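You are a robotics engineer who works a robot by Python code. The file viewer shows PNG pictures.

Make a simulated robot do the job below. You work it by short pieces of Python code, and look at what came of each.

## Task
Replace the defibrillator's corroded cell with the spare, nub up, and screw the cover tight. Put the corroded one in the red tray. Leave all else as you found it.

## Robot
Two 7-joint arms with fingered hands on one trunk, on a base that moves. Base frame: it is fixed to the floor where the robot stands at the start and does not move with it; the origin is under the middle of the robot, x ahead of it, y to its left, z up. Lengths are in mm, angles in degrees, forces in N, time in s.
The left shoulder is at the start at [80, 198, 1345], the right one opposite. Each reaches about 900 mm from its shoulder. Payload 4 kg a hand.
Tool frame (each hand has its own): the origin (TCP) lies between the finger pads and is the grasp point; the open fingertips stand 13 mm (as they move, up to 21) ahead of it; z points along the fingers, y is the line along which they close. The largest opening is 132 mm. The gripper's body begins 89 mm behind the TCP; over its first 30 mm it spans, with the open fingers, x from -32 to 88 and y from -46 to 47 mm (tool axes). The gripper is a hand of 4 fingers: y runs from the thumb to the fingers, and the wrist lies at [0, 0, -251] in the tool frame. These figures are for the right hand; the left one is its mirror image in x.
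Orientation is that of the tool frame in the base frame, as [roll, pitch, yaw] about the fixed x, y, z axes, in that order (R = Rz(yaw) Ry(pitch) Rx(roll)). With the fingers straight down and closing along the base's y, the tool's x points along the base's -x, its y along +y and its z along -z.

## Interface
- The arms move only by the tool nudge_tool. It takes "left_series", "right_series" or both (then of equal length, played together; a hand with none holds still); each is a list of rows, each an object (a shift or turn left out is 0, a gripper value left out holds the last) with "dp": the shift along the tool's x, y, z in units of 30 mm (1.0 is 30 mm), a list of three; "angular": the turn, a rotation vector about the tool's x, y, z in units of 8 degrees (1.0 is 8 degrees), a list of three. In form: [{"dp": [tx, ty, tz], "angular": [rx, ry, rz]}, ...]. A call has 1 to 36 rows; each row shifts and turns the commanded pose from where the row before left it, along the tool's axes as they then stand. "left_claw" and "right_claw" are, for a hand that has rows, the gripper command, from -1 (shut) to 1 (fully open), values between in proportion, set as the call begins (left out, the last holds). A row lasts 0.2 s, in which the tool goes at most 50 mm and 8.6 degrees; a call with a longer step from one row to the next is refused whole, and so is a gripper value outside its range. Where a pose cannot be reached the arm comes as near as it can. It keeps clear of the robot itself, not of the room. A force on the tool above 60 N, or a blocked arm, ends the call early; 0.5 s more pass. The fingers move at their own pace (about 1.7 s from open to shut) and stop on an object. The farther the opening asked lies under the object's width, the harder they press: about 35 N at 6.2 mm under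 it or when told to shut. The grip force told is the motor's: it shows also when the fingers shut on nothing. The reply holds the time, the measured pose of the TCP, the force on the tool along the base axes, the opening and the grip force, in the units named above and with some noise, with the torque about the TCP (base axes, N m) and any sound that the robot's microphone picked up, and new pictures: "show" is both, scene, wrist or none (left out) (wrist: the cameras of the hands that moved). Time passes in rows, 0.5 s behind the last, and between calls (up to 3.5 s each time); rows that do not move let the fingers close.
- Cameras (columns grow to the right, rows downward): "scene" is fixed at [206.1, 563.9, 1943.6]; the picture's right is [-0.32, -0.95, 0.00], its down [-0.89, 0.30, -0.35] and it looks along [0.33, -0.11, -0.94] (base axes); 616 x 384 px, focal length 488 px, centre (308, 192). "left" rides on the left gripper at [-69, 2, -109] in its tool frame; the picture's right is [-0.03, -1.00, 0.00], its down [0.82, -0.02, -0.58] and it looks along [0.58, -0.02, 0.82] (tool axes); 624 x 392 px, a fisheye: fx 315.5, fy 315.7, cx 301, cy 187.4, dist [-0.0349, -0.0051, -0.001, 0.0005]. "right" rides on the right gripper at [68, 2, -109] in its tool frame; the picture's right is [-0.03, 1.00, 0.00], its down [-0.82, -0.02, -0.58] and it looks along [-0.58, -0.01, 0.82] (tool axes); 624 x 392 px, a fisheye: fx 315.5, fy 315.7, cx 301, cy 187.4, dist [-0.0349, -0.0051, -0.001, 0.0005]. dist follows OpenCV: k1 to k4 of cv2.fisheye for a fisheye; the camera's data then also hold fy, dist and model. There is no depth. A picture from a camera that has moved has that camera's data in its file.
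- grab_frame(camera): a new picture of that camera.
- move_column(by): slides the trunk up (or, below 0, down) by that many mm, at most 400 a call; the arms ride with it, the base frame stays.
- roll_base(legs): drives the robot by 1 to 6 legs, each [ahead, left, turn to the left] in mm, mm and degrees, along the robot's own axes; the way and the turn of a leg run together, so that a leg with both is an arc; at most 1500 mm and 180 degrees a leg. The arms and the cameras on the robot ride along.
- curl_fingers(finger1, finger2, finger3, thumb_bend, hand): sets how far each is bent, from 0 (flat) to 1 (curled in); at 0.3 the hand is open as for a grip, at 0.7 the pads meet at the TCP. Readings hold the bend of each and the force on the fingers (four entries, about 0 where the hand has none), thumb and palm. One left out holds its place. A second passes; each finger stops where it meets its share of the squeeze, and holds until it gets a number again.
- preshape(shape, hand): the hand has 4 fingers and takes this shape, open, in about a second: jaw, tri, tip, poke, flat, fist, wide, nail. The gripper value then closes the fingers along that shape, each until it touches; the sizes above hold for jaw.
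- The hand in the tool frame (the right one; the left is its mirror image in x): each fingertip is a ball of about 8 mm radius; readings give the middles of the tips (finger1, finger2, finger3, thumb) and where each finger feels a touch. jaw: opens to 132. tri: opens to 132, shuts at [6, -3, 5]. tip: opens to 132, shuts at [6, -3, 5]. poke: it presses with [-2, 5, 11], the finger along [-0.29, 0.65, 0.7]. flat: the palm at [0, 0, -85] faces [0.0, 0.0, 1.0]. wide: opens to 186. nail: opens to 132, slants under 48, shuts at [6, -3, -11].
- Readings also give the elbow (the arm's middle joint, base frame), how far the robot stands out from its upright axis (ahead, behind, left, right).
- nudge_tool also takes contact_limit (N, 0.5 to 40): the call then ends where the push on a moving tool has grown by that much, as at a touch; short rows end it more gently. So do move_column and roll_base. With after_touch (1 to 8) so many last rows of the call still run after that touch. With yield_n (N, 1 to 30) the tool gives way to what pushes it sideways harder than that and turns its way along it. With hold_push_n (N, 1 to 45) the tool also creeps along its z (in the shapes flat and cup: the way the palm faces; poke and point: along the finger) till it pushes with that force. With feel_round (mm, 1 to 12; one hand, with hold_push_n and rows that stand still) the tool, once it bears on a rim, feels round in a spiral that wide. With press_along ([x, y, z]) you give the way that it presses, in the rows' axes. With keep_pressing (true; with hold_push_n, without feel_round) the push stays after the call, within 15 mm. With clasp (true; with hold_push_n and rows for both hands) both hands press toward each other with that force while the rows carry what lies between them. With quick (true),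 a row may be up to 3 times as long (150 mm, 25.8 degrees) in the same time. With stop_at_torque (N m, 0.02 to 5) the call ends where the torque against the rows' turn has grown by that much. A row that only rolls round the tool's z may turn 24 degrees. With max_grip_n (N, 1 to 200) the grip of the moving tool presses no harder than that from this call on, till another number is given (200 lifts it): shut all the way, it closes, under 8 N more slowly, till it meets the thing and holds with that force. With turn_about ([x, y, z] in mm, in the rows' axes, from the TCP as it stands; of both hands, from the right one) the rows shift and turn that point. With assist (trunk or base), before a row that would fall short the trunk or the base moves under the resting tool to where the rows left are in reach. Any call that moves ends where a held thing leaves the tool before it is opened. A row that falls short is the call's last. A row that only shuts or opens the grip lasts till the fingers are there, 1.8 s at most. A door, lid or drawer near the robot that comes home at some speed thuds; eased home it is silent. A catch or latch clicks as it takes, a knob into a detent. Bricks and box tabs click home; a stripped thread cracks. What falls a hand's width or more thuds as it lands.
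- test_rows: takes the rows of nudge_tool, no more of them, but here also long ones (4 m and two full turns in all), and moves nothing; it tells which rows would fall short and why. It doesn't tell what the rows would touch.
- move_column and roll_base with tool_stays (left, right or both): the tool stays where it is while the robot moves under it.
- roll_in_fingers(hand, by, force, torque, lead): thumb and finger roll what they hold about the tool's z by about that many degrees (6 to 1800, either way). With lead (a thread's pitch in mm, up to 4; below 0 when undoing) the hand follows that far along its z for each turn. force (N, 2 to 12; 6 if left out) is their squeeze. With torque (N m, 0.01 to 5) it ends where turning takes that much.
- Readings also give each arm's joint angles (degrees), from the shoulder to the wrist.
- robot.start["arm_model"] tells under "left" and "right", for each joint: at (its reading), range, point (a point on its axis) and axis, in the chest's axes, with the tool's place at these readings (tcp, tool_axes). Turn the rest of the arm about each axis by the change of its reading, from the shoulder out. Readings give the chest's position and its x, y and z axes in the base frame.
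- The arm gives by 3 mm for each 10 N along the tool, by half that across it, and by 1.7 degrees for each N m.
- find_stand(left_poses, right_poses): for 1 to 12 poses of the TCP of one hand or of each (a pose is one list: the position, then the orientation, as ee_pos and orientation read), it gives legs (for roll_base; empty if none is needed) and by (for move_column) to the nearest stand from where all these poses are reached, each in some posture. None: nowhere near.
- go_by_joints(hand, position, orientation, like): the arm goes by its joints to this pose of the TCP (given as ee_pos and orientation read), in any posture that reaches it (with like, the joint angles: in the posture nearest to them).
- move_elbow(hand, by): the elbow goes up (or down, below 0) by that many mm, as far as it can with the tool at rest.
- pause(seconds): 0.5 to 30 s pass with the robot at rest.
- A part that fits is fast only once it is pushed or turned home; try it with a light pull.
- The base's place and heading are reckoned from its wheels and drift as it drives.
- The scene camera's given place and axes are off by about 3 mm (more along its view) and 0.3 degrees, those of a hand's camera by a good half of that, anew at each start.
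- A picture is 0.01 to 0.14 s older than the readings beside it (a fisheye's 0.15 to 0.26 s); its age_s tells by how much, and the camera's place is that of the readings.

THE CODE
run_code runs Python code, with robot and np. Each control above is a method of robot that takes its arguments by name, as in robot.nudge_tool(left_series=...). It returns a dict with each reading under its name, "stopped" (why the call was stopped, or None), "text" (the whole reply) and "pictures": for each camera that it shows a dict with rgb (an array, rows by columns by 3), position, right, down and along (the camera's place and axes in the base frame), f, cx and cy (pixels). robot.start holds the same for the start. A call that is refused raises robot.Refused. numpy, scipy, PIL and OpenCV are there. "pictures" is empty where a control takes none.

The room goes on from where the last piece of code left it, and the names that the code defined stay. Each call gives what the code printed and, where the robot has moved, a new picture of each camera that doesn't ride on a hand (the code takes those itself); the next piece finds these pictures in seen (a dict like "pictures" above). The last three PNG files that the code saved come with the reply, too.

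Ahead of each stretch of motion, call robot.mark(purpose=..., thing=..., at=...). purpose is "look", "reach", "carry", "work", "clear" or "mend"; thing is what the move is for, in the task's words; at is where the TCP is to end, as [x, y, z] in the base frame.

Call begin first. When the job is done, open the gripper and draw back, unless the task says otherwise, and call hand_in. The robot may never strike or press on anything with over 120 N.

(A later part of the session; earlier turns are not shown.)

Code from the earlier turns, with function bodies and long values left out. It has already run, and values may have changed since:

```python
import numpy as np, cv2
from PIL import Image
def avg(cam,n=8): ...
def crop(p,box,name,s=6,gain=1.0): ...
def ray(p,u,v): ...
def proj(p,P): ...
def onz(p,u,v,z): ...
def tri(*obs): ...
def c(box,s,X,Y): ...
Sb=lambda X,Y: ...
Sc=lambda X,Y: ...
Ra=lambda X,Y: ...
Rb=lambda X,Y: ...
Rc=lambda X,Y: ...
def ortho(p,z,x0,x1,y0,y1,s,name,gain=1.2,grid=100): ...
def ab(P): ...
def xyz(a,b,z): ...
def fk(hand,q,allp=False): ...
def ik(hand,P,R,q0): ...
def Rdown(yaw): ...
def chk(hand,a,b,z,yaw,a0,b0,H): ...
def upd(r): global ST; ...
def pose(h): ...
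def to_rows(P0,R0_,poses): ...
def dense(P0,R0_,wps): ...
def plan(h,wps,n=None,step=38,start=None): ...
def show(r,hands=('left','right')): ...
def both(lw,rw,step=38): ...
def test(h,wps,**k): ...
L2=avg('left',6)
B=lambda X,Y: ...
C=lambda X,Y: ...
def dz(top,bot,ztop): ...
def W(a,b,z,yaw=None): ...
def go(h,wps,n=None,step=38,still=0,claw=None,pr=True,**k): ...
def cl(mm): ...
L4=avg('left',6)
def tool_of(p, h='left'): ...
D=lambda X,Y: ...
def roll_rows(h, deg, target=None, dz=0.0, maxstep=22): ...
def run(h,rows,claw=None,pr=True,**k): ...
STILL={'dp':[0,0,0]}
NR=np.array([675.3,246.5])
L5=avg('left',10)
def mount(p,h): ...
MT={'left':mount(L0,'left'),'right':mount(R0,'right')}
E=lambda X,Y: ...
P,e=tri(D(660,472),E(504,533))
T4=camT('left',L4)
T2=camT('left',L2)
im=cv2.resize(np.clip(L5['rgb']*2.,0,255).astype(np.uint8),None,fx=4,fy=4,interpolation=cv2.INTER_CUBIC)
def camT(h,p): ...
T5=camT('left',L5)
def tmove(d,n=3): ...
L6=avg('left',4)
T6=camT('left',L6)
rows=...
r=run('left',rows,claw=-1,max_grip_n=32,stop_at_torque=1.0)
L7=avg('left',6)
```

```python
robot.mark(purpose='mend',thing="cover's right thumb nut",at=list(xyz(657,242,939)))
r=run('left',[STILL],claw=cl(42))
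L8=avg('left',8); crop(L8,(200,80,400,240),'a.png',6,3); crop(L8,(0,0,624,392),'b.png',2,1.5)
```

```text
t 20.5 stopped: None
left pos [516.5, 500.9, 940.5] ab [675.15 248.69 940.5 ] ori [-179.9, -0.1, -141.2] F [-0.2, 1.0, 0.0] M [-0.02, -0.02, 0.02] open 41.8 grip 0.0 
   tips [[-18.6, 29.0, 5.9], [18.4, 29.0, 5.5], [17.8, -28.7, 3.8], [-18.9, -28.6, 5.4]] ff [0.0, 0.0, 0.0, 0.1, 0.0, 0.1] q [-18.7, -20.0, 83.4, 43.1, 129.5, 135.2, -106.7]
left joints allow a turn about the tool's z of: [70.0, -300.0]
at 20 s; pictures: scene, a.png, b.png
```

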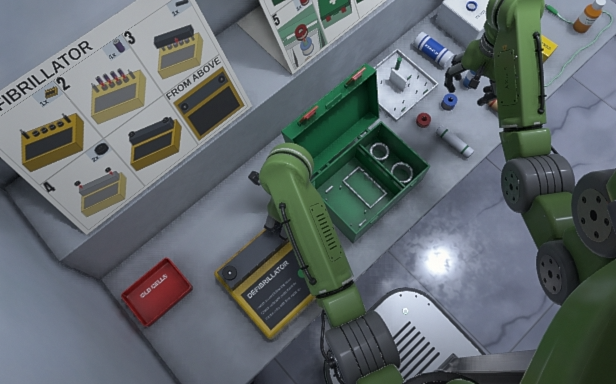

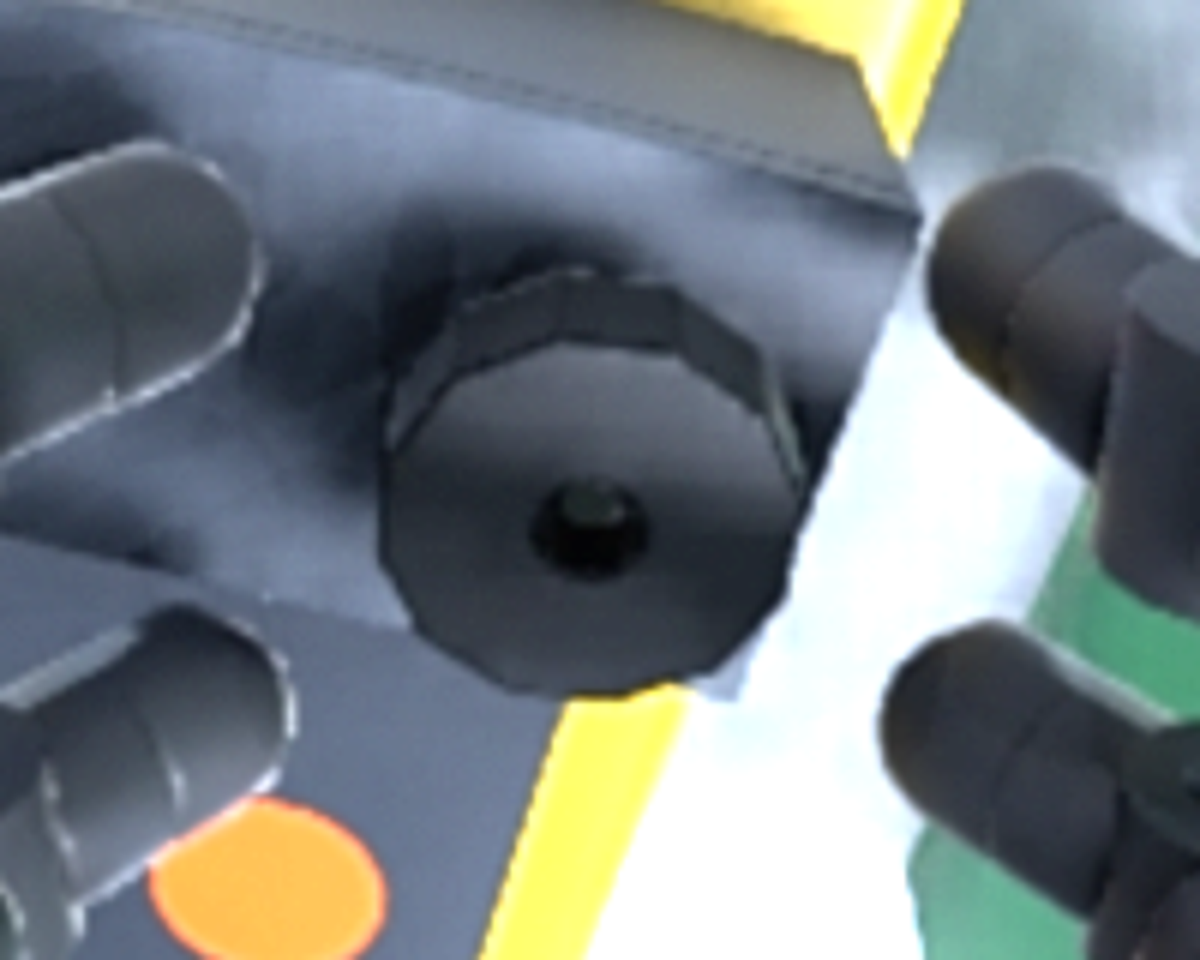

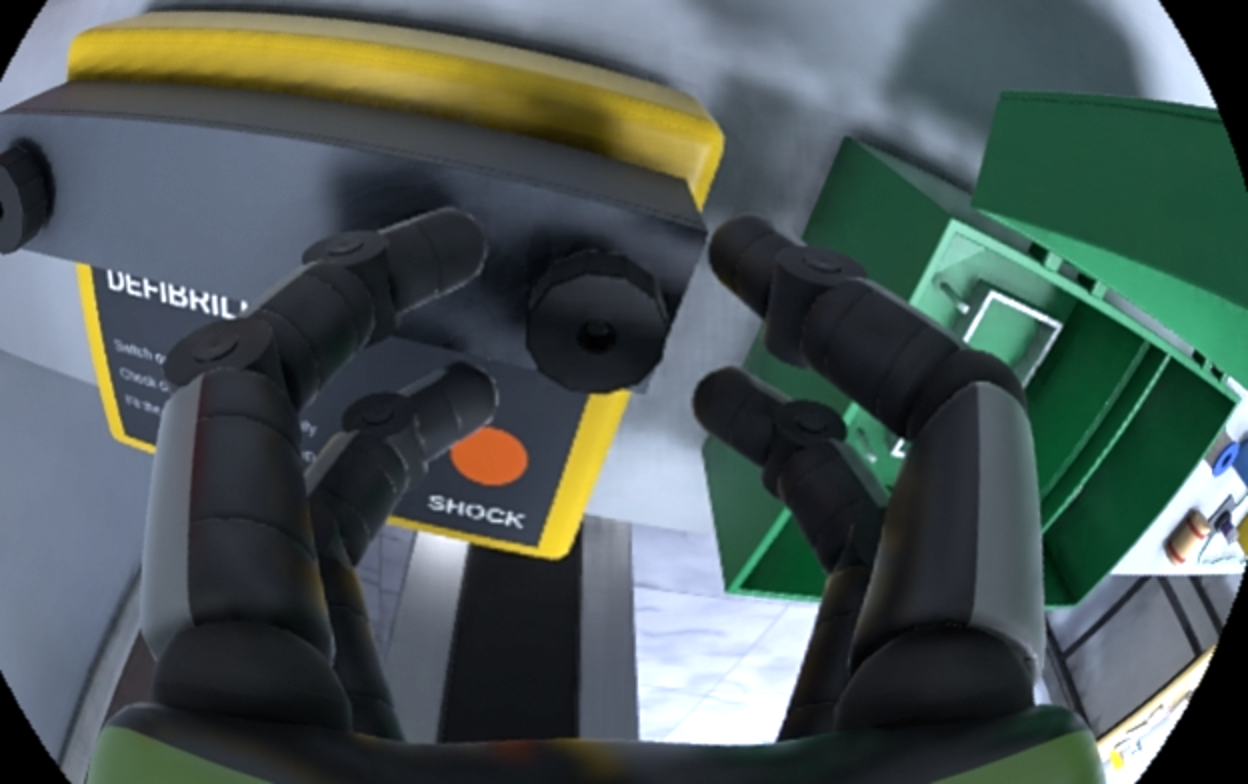

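```python
def fitpoly(T,pts,R=None,n=12,z0=0):
    # pts: pixel vertices of a level regular n-gon; returns centre (tool frame), radius, phase
    P=np.array([onz(T,u,v,z0) for u,v in pts]); cen=P.mean(0)
    A=np.c_[2*P[:,:2],np.ones(len(P))]; s=np.linalg.lstsq(A,(P[:,:2]**2).sum(1),rcond=None)[0]
    cen=np.r_[s[:2],z0]; rad=np.sqrt(s[2]+s[0]**2+s[1]**2)
    ang=np.arctan2(P[:,1]-cen[1],P[:,0]-cen[0]); ph=np.degrees(np.angle(np.exp(1j*n*ang).mean()))/n
    if R: cen=T['position']+(cen-T['position'])*R/rad; rad=R
    return cen.round(2),round(rad,2),round(ph,1)
T8=camT('left',L8);T5=camT('left',L5);T4=camT('left',L4);T2=camT('left',L2)
v8=[c((200,80),6,*p) for p in[(567,338),(675,355),(760,415),(805,500),(790,592),(723,667),(620,700),(510,690),(413,637),(378,550),(388,455),(455,377)]]
v5=[c((250,95),10,*p) for p in[(515,240),(683,283),(793,397),(828,545),(778,683),(650,778),(487,806),(325,762),(215,655),(182,520),(228,380),(345,272)]]
v4=[c((220,80),8,*p) for p in[(667,235),(800,272),(895,358),(927,478),(882,598),(785,680),(652,708),(522,673),(430,590),(393,472),(430,355),(530,268)]]
for R_ in(14.5,14.75,15):
    print(R_,fitpoly(T4,v4,R_),fitpoly(T5,v5,R_),fitpoly(T8,v8,R_))
print('h',-dz((T8,*c((200,80),6,567,338)),(T8,*c((200,80),6,572,270)),2))
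for z in(12,14,16): print(z,'cover corner',onz(T8,*c((200,80),6,920,215),z),onz(T8,*c((200,80),6,737,697),z))
```

```text
14.5 (array([-7.09, -1.39, 14.26]), 14.5, np.float64(-0.2)) (array([-2.36, -0.61, 15.27]), 14.5, np.float64(1.3)) (array([-1.96,  0.34, -1.12]), 14.5, np.float64(-8.8))
14.75 (array([-6.02, -1.43, 16.39]), 14.75, np.float64(-0.2)) (array([-1.21, -0.64, 17.41]), 14.75, np.float64(1.3)) (array([-0.81,  0.34,  0.74]), 14.75, np.float64(-8.8))
15 (array([-4.95, -1.47, 18.51]), 15, np.float64(-0.2)) (array([-0.06, -0.66, 19.56]), 15, np.float64(1.3)) (array([0.35, 0.33, 2.6 ]), 15, np.float64(-8.8))
h 10.99133684070081
12 cover corner [-20.41 -22.15  12.  ] [ 21.36 -11.87  12.  ]
14 cover corner [-19.6  -22.53  14.  ] [ 22.85 -12.08  14.  ]
16 cover corner [-18.8  -22.91  16.  ] [ 24.34 -12.28  16.  ]
at 20 s; pictures: none, as the robot has not moved
```

```python
robot.mark(purpose='reach',thing="cover's right thumb nut",at=list(xyz(658,243,937)))
rows=tmove([18.2,0.3,0],3)+[{'dp':[0,0,1/30]}]*4
r=run('left',rows,contact_limit=2.5); print(r.get('left_touch'))
L9=avg('left',8); crop(L9,(200,40,400,200),'a.png',6,3)
```

```text
t 22.4 stopped: None
left pos [501.9, 488.7, 935.3] ab [656.86 243.46 935.3 ] ori [180.0, -0.1, -141.2] F [0.2, -0.3, 0.0] M [0.01, 0.03, -0.01] open 41.8 grip 0.1 
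   tips [[-18.6, 29.0, 5.9], [18.4, 29.0, 5.5], [17.8, -28.7, 3.8], [-18.9, -28.6, 5.4]] ff [0.1, 0.0, 0.0, 0.0, 0.1, 0.1] q [-20.1, -24.6, 84.5, 46.5, 129.4, 135.2, -105.3]
left joints allow a turn about the tool's z of: [70.0, -300.0]
None
at 22 s; pictures: scene, a.png
```

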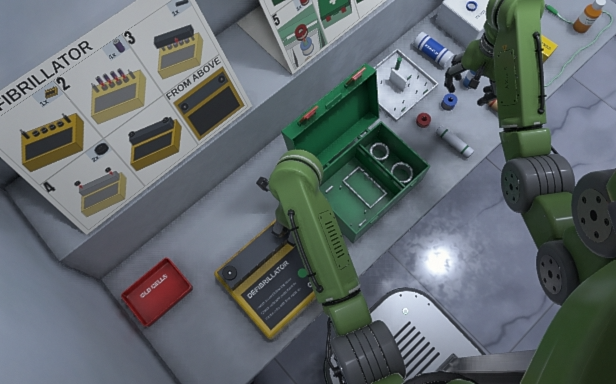

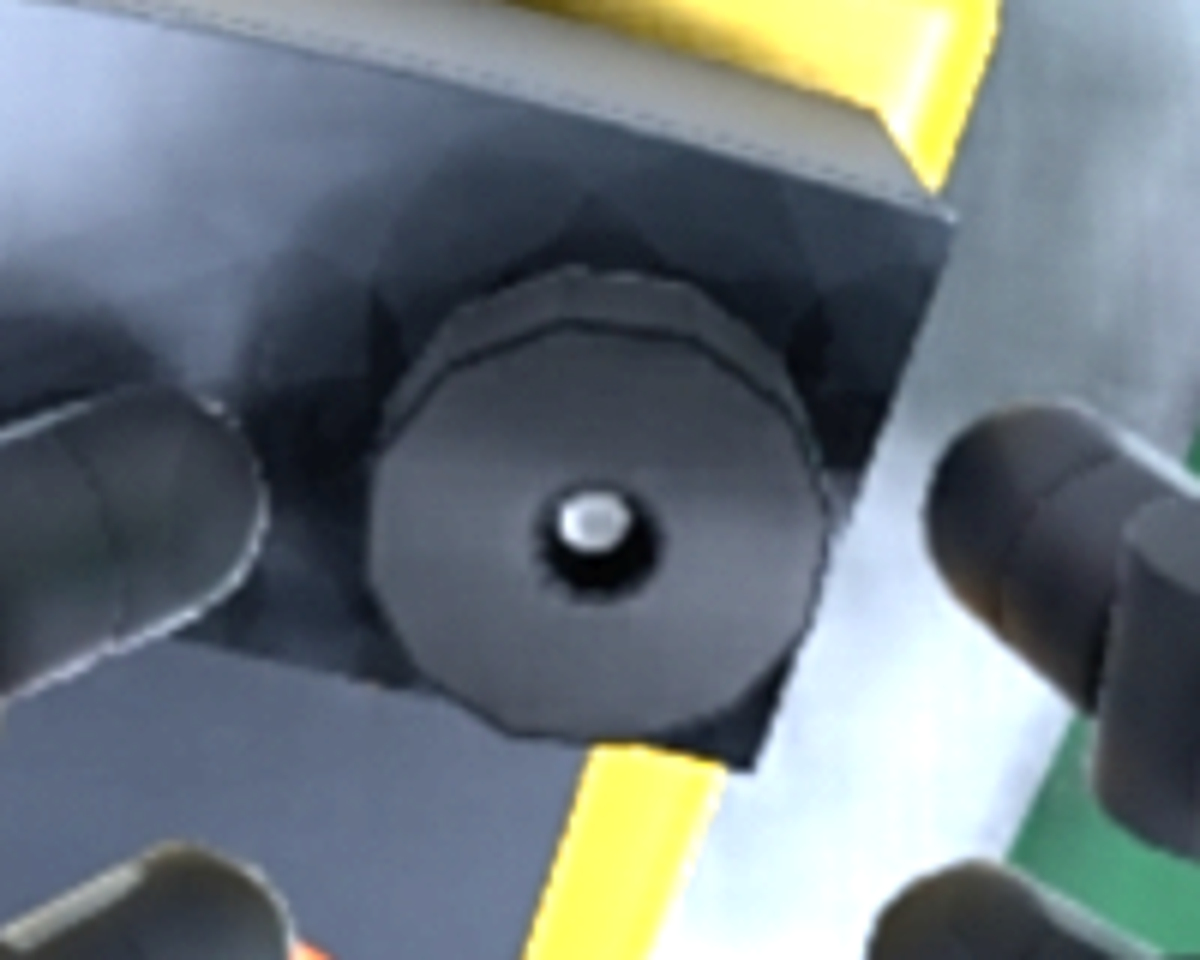

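```python
T9=camT('left',L9)
v9=[c((200,40),6,*p) for p in[(567,320),(690,338),(785,410),(833,510),(810,622),(740,700),(630,743),(510,735),(412,672),(367,572),(375,460),(448,368)]]
cen,_,ph=fitpoly(T9,v9,14.9); print(cen,ph)
for z in(10,13,16): print(z,np.linalg.norm(onz(T9,*c((200,40),6,955,217),z)-onz(T9,*c((200,40),6,755,772),z)))
robot.mark(purpose='work',thing="cover's right thumb nut",at=list(xyz(658,243,937)))
r=run('left',[STILL],claw=-1,max_grip_n=25); print(r.get('left_touch'),r.get('left_mean force'))
L10=avg('left',6); crop(L10,(200,40,400,200),'a.png',6,3)
```

```text
[-18.64   0.21  -0.69] -9.2
10 44.17307645088028
13 45.2866834202302
16 46.40029038958013
t 23.7 stopped: None
left pos [501.9, 488.7, 935.1] ab [656.86 243.46 935.1 ] ori [180.0, -0.1, -141.2] F [-1.3, -0.6, 0.2] M [0.02, 0.0, 0.02] open 22.7 grip 0.1 
   tips [[-17.6, 21.3, 5.3], [18.1, 13.1, 5.0], [18.0, -11.0, 5.8], [-19.2, -22.3, 5.0]] ff [0.2, 0.0, 0.1, 0.0, 0.1, 0.0] q [-20.1, -24.6, 84.5, 46.5, 129.5, 135.2, -105.2]
left joints allow a turn about the tool's z of: [70.0, -300.0]
None [0.03, -0.2, 0.02]
at 24 s; pictures: scene, a.png
```

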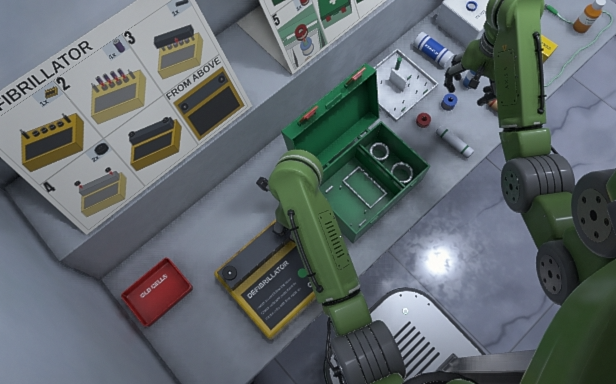

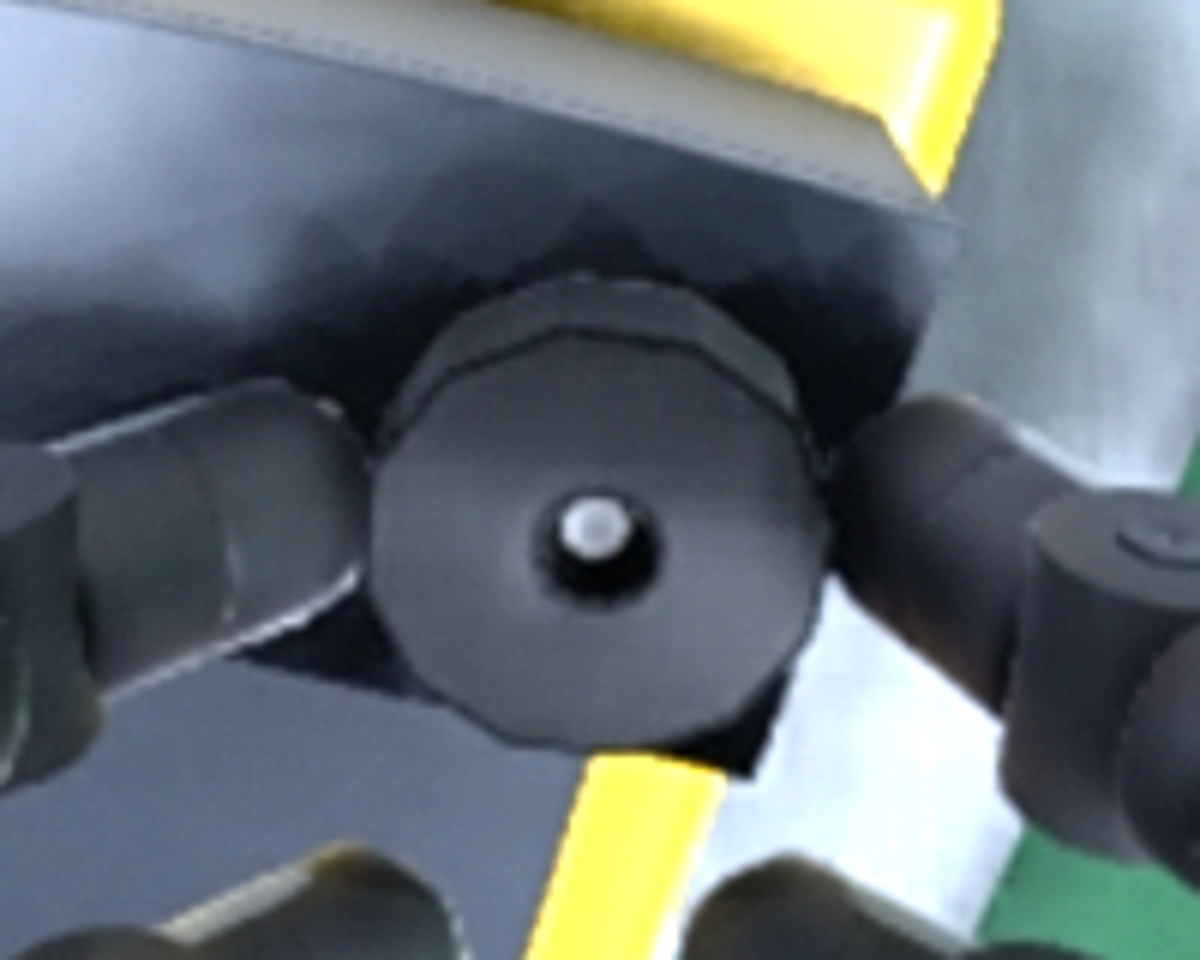

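```python
PIN=[-18.4,0.0,0.0]
def spin(deg,rise=0.0,maxstep=22,first=None):
    n=int(np.ceil(abs(deg)/maxstep))+1
    w=np.ones(n); w[0]=w[-1]=.5; w=w/w.sum()
    return [{'dp':[0.,0.,float(-rise*x/30)],'angular':[0.,0.,float(deg*x/8)]} for x in w]
r=run('left',[STILL]*3+spin(-40,0.2,12),turn_about=PIN,stop_at_torque=1.0); print(r.get('left_touch'))
L11=avg('left',6); crop(L11,(200,40,400,200),'a.png',6,3)
```

```text
Traceback (most recent call last):
  File "code26", line 6, in <module>
    r=run('left',[STILL]*3+spin(-40,0.2,12),turn_about=PIN,stop_at_torque=1.0); print(r.get('left_touch'))
  File "code17", line 15, in run
    r=upd(robot.nudge_tool(**kw,**k))
          ~~~~~~~~~~~~~~~~^^^^^^^^^^
Refused: row 5 steps farther than a row can; nothing moved
at 24 s; pictures: scene
```

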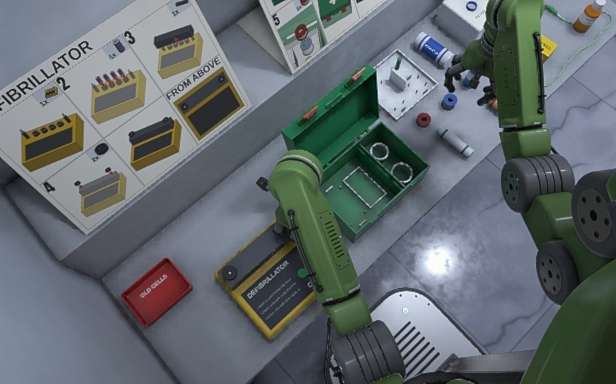

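```python
r=run('left',[STILL]*2+spin(-40,0.2,8.4),turn_about=PIN,stop_at_torque=1.0); print(r.get('left_touch'))
L11=avg('left',6); crop(L11,(200,40,400,200),'a.png',6,3)
```

```text
t 25.8 stopped: None
left pos [513.1, 480.6, 935.2] ab [663.81 231.51 935.2 ] ori [179.8, -0.1, -101.0] F [-2.9, 0.8, 0.8] M [0.0, 0.01, 0.03] open 15.6 grip 24.9 
   tips [[-17.3, 18.9, 5.0], [18.1, 5.5, 4.7], [17.6, -3.7, 5.3], [-18.6, -19.1, 4.4]] ff [24.5, 0.0, 0.0, 0.1, 21.1, 0.0] q [-21.1, -18.6, 75.9, 51.5, 125.9, 140.3, -67.8]
left joints allow a turn about the tool's z of: [110.0, -260.0]
[[-17.6, 14.9, 4.7], None, None, [-19.9, -14.9, 4.5]]
at 26 s; pictures: scene, a.png
```

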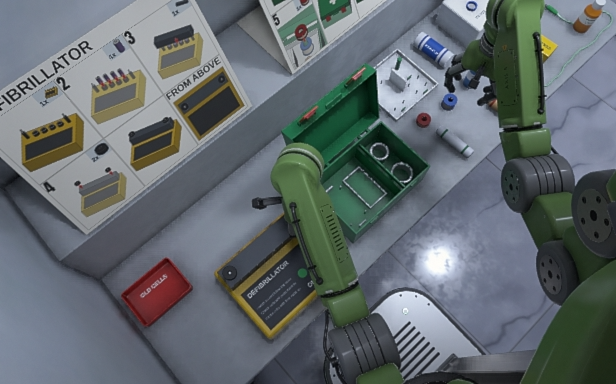

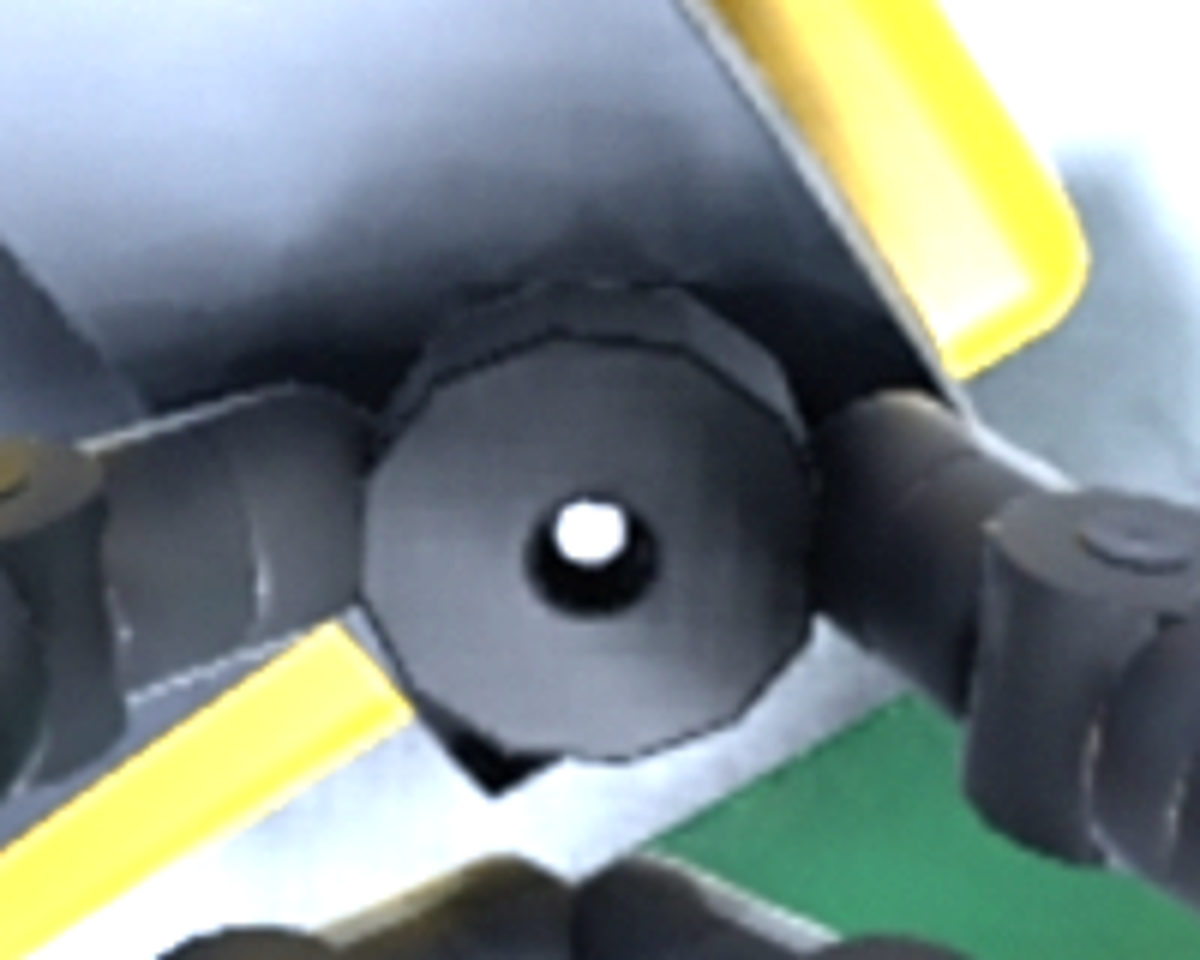

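```python
r=run('left',spin(-240,1.0,8.4)+[STILL]*2,turn_about=PIN,stop_at_torque=0.8); print(r.get('left_touch'),r.get('left_mean force'))
L12=avg('left',6); crop(L12,(200,40,400,200),'a.png',6,3);crop(L12,(0,0,624,392),'b.png',2,1.5)
```

```text
t 32.5 stopped: None
left pos [502.7, 510.5, 937.3] ab [666.42 263.06 937.3 ] ori [179.9, 0.1, 139.0] F [-2.0, -2.7, 0.3] M [-0.02, 0.02, -0.06] open 15.5 grip 24.9 
   tips [[-17.3, 18.9, 5.0], [18.1, 5.5, 4.7], [17.6, -3.7, 5.3], [-18.6, -19.1, 4.4]] ff [22.1, 0.0, 0.1, 0.0, 25.6, 0.0] q [-16.8, -7.7, 47.8, 78.2, 105.0, 164.8, 147.0]
left joints allow a turn about the tool's z of: [350.0, -20.0]
[[-17.5, 14.4, 4.3], None, None, [-18.8, -14.5, 4.4]] [-2.35, -1.14, 0.57]
at 32 s; pictures: scene, a.png, b.png
```

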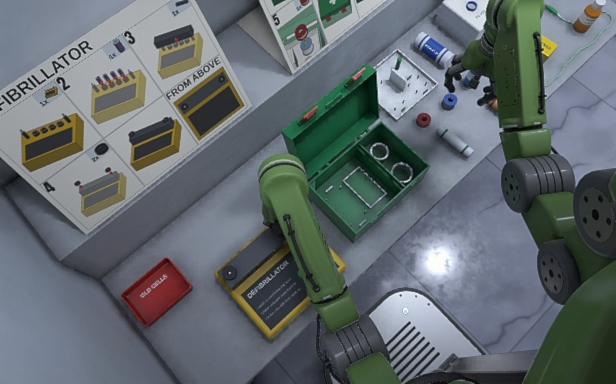

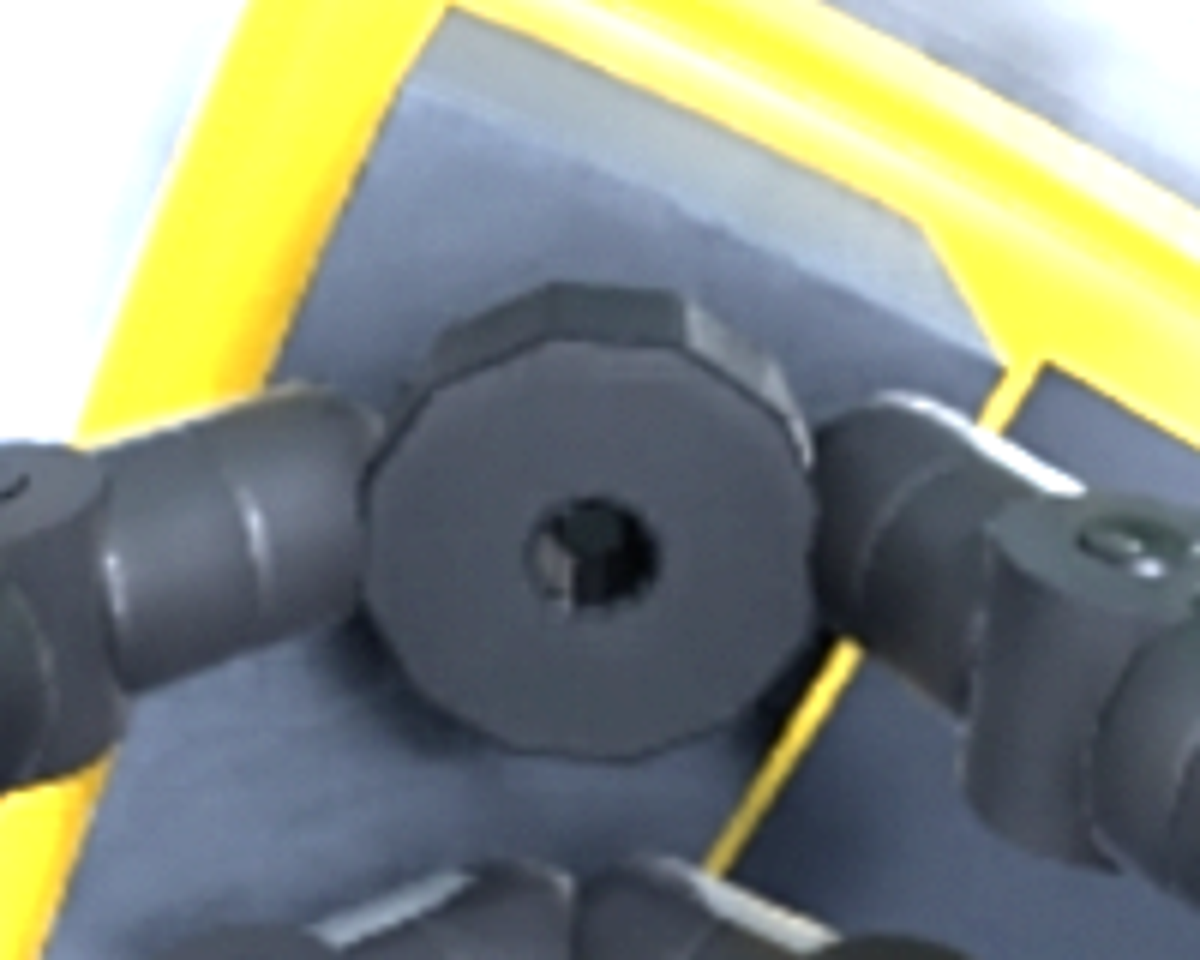

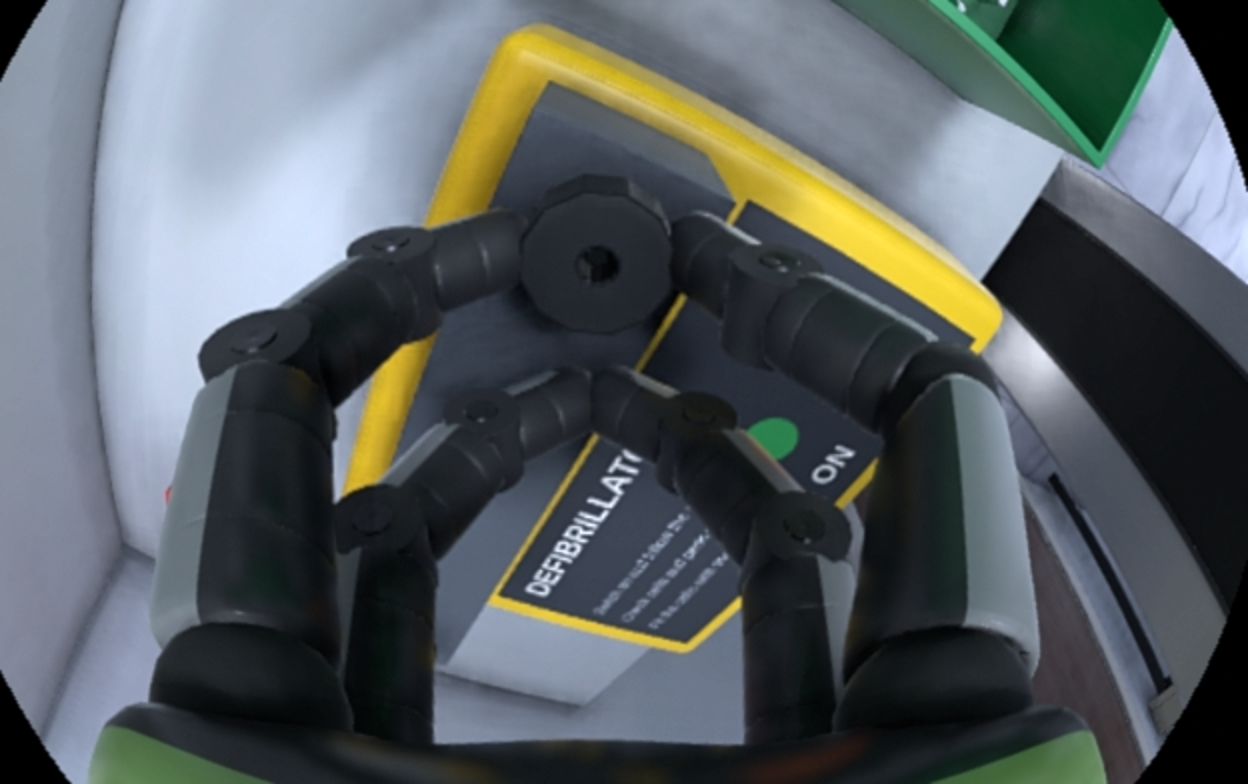

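```python
r=run('left',[{'dp':[0,0,-0.75/30]}]*2+[STILL]*2,contact_limit=4); print(r.get('left_touch'),r.get('left_mean force'))
```

```text
t 33.7 stopped: stopped in row 4 (left hand): the force on the tool changed by as much as was asked; the commanded pose now lies on the row's line, as far along as the tool got
left pos [502.6, 510.5, 937.4] ab [666.33 263.1  937.4 ] ori [179.9, 0.0, 138.9] F [-0.9, -2.0, 1.5] M [0.07, 0.01, -0.05] open 15.5 grip 25.1 
   tips [[-17.3, 18.9, 5.0], [18.1, 5.5, 4.7], [17.6, -3.7, 5.3], [-18.6, -19.1, 4.4]] ff [22.7, 0.0, 0.0, 0.0, 24.6, 0.0] q [-16.9, -7.9, 48.1, 78.2, 104.8, 164.9, 146.9]
left joints allow a turn about the tool's z of: [350.0, -20.0] | stopped in row 4 (left hand): the force on the tool changed by as much as was asked; the commanded pose now lies on the row's line, as far along as the tool got
[[-17.8, 13.7, 4.9], None, None, [-18.7, -15.1, 3.9]] [-0.45, -3.41, -0.83]
at 34 s; pictures: scene
```

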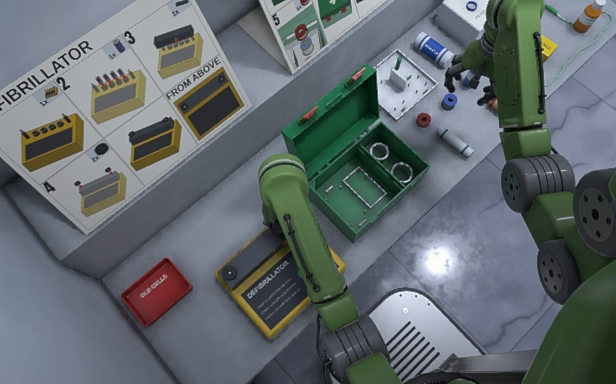

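```python
def spinq(deg,rise=0.0,maxstep=20):
    n=int(np.ceil(abs(deg)/maxstep))+2
    w=np.ones(n); w[0]=w[-1]=.3; w[1]=w[-2]=.7; w=w/w.sum()
    return [{'dp':[0.,0.,float(-rise*x/30)],'angular':[0.,0.,float(deg*x/8)]} for x in w]
def nutview(name='a.png',gain=3):
    p=avg('left',6); crop(p,(200,40,400,200),name,6,gain); return p
r=run('left',[STILL]*2+spinq(320),claw=cl(46),turn_about=PIN,quick=True)
L13=nutview()
```

```text
t 39.1 stopped: None
left pos [497.8, 500.7, 935.0] ab [657.97 256.09 935.  ] ori [180.0, 0.0, 178.8] F [0.1, -0.2, 0.8] M [-0.02, 0.0, -0.01] open 45.5 grip 0.0 
   tips [[-18.0, 31.3, 5.3], [18.1, 30.9, 4.9], [17.3, -30.2, 6.3], [-19.2, -31.4, 5.4]] ff [0.0, 0.0, 0.1, 0.0, 0.0, 0.1] q [-18.1, -28.8, 95.0, 35.7, 134.9, 127.2, -142.0]
left joints allow a turn about the tool's z of: [30.0, -340.0]
at 39 s; pictures: scene, a.png
```

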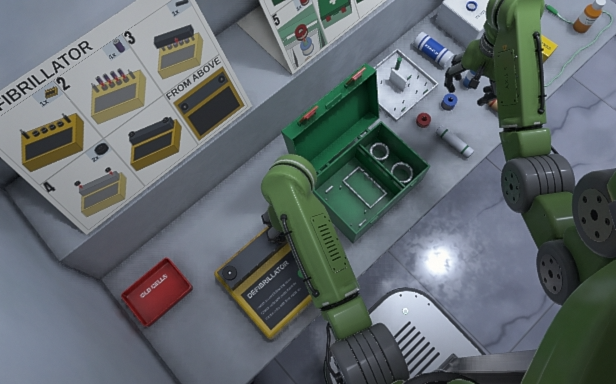

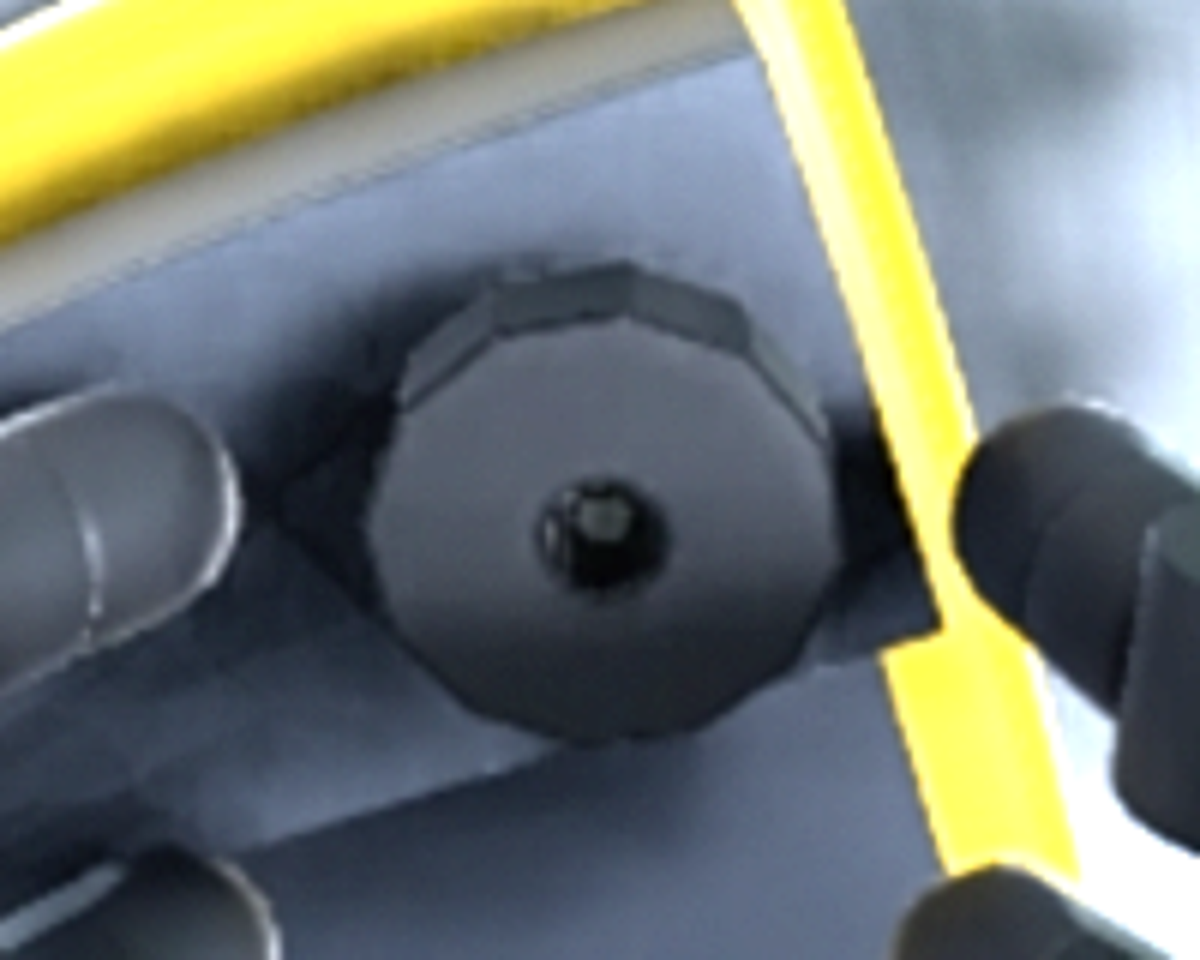

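```python
r=run('left',[STILL]*2,claw=-1,max_grip_n=22,pr=False); print(r['left_finger forces'],r['left_fingertips'])
r=run('left',[STILL]+spinq(-325,2.3,13)+[STILL]*3,turn_about=PIN,quick=True,stop_at_torque=0.8); print(r.get('left_touch'),r.get('left_mean force'))
L14=nutview()
```

```text
[0.0, 0.1, 0.0, 0.1, 0.8, 0.0] [[-17.8, 21.8, 5.2], [18.5, 8.4, 5.9], [17.6, -5.9, 6.7], [-18.4, -22.7, 5.9]]
t 48.3 stopped: None
left pos [502.1, 510.0, 938.0] ab [665.67 262.85 938.  ] ori [179.9, -0.2, 143.9] F [-1.1, -0.2, -3.3] M [0.05, 0.1, -0.03] open 15.2 grip 22.0 
   tips [[-17.7, 18.5, 5.2], [18.0, 6.1, 4.4], [17.1, -2.3, 4.9], [-17.6, -20.3, 4.4]] ff [19.4, 0.0, 0.0, 0.0, 20.2, 0.0] q [-17.0, -8.6, 49.3, 77.5, 104.6, 164.9, 151.9]
left joints allow a turn about the tool's z of: [350.0, -20.0]
[[-19.1, 14.6, 5.5], None, None, [-18.1, -14.7, 4.9]] [-0.47, -0.41, -1.51]
at 48 s; pictures: scene, a.png
```

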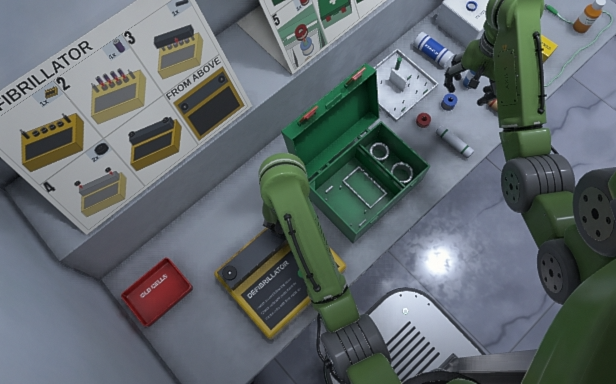

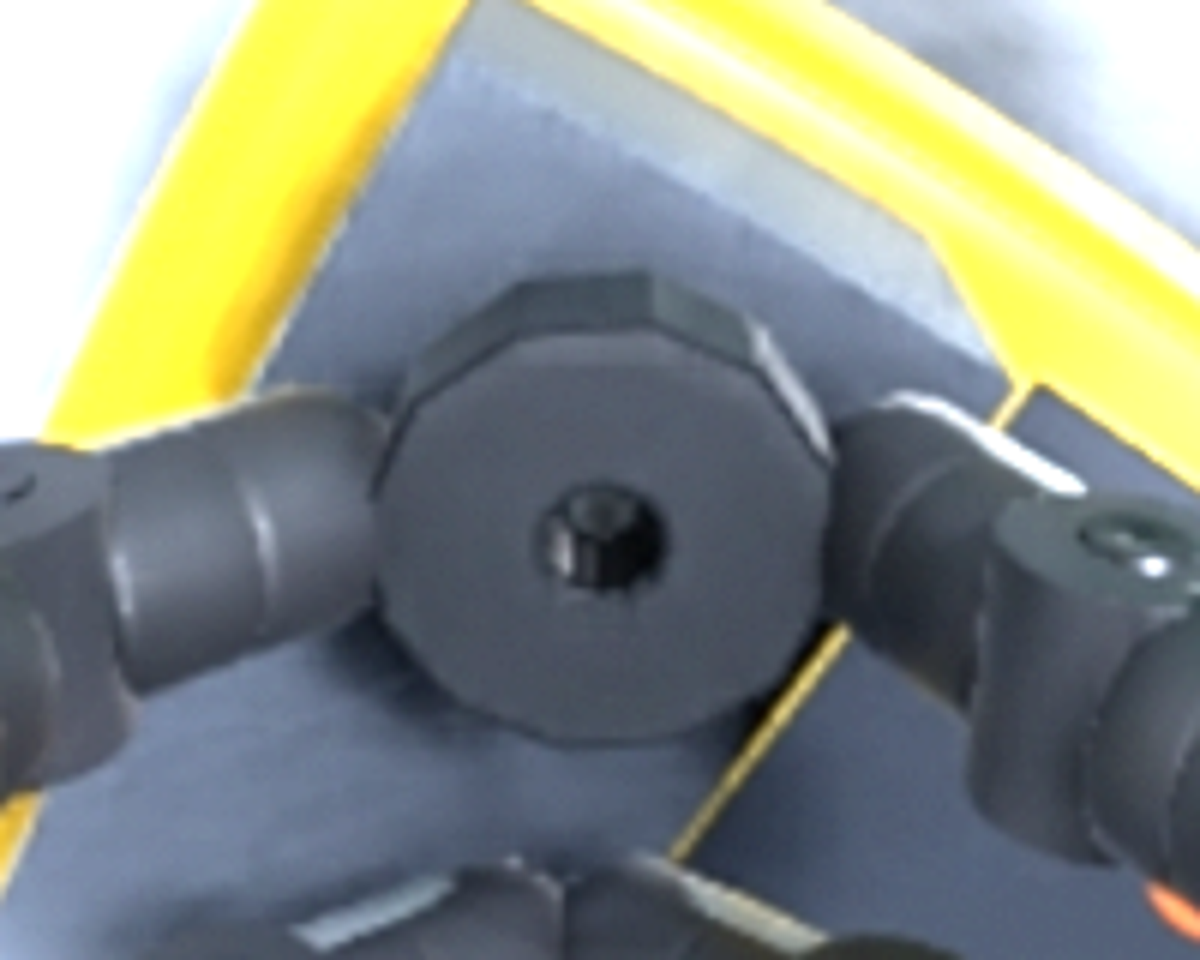

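```python
L14=avg('left',12)
ims=[]
for p in(L9,L11,L12,L13,L14):
    a=np.clip(p['rgb'].astype(float)*3.2,0,255).astype(np.uint8)
    ims.append(np.array(Image.fromarray(a).crop((284,114,316,146)).resize((320,320),Image.BICUBIC)))
Image.fromarray(np.hstack(ims)).save('a.png')
for p,c1,c2 in((L12,(408,88),(1008,368)),(L14,(440,60),(1015,385))):
    T=camT('left',p); a=onz(T,*c((200,40),6,*c1),15); b=onz(T,*c((200,40),6,*c2),15); w=np.linalg.norm(a-b); print(w,-109+124*46/w)
for p,c1,c2 in((L12,(453,8),(922,222)),):
    T=camT('left',p); a=onz(T,*c((200,40),6,*c1),50); b=onz(T,*c((200,40),6,*c2),50); w=np.linalg.norm(a-b); print(w,-109+159*46/w)
for p in(L9,L10,L11,L12,L13,L14): print(p['position'][2])
```

```text
45.471201391475965 16.44203419857898
45.57046153071328 16.168800323772345
44.10350228742928 56.837169854075114
1045.1
1044.9
1044.4
1045.5
1045.2
1045.3
at 48 s; pictures: a.png
```

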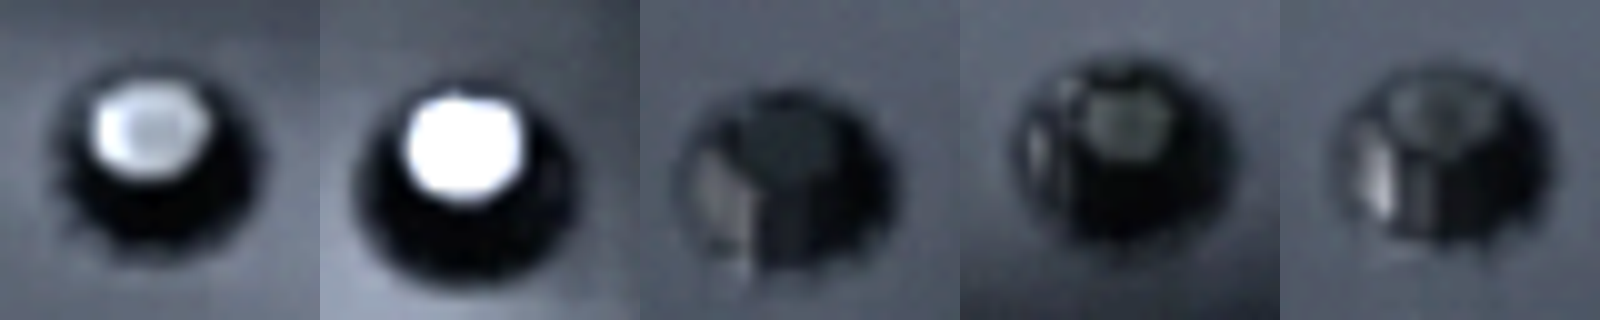

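```python
r=run('left',[{'dp':[0,0,-1.0/30]}]*4+[STILL]*3,contact_limit=8); print(r.get('left_touch'),r.get('left_mean force'))
L15=nutview(); print(L15['position'])
```

```text
t 49.5 stopped: stopped in row 4 (left hand): the force on the tool changed by as much as was asked; the commanded pose now lies on the row's line, as far along as the tool got
left pos [502.1, 510.0, 938.0] ab [665.67 262.85 938.  ] ori [-179.9, -0.6, 143.9] F [-1.4, 0.7, -4.4] M [0.04, 0.08, -0.02] open 15.3 grip 21.5 
   tips [[-17.7, 18.5, 5.2], [18.0, 6.1, 4.4], [17.1, -2.3, 4.9], [-17.6, -20.3, 4.4]] ff [19.5, 0.0, 0.1, 0.1, 19.4, 0.0] q [-17.2, -8.7, 50.2, 76.4, 104.6, 164.7, 152.1]
left joints allow a turn about the tool's z of: [350.0, -20.0] | stopped in row 4 (left hand): the force on the tool changed by as much as was asked; the commanded pose now lies on the row's line, as far along as the tool got
[[-19.3, 13.5, 5.0], None, None, [-17.8, -14.8, 4.8]] None
[ 558.6  470.9 1046. ]
at 50 s; pictures: scene, a.png
```

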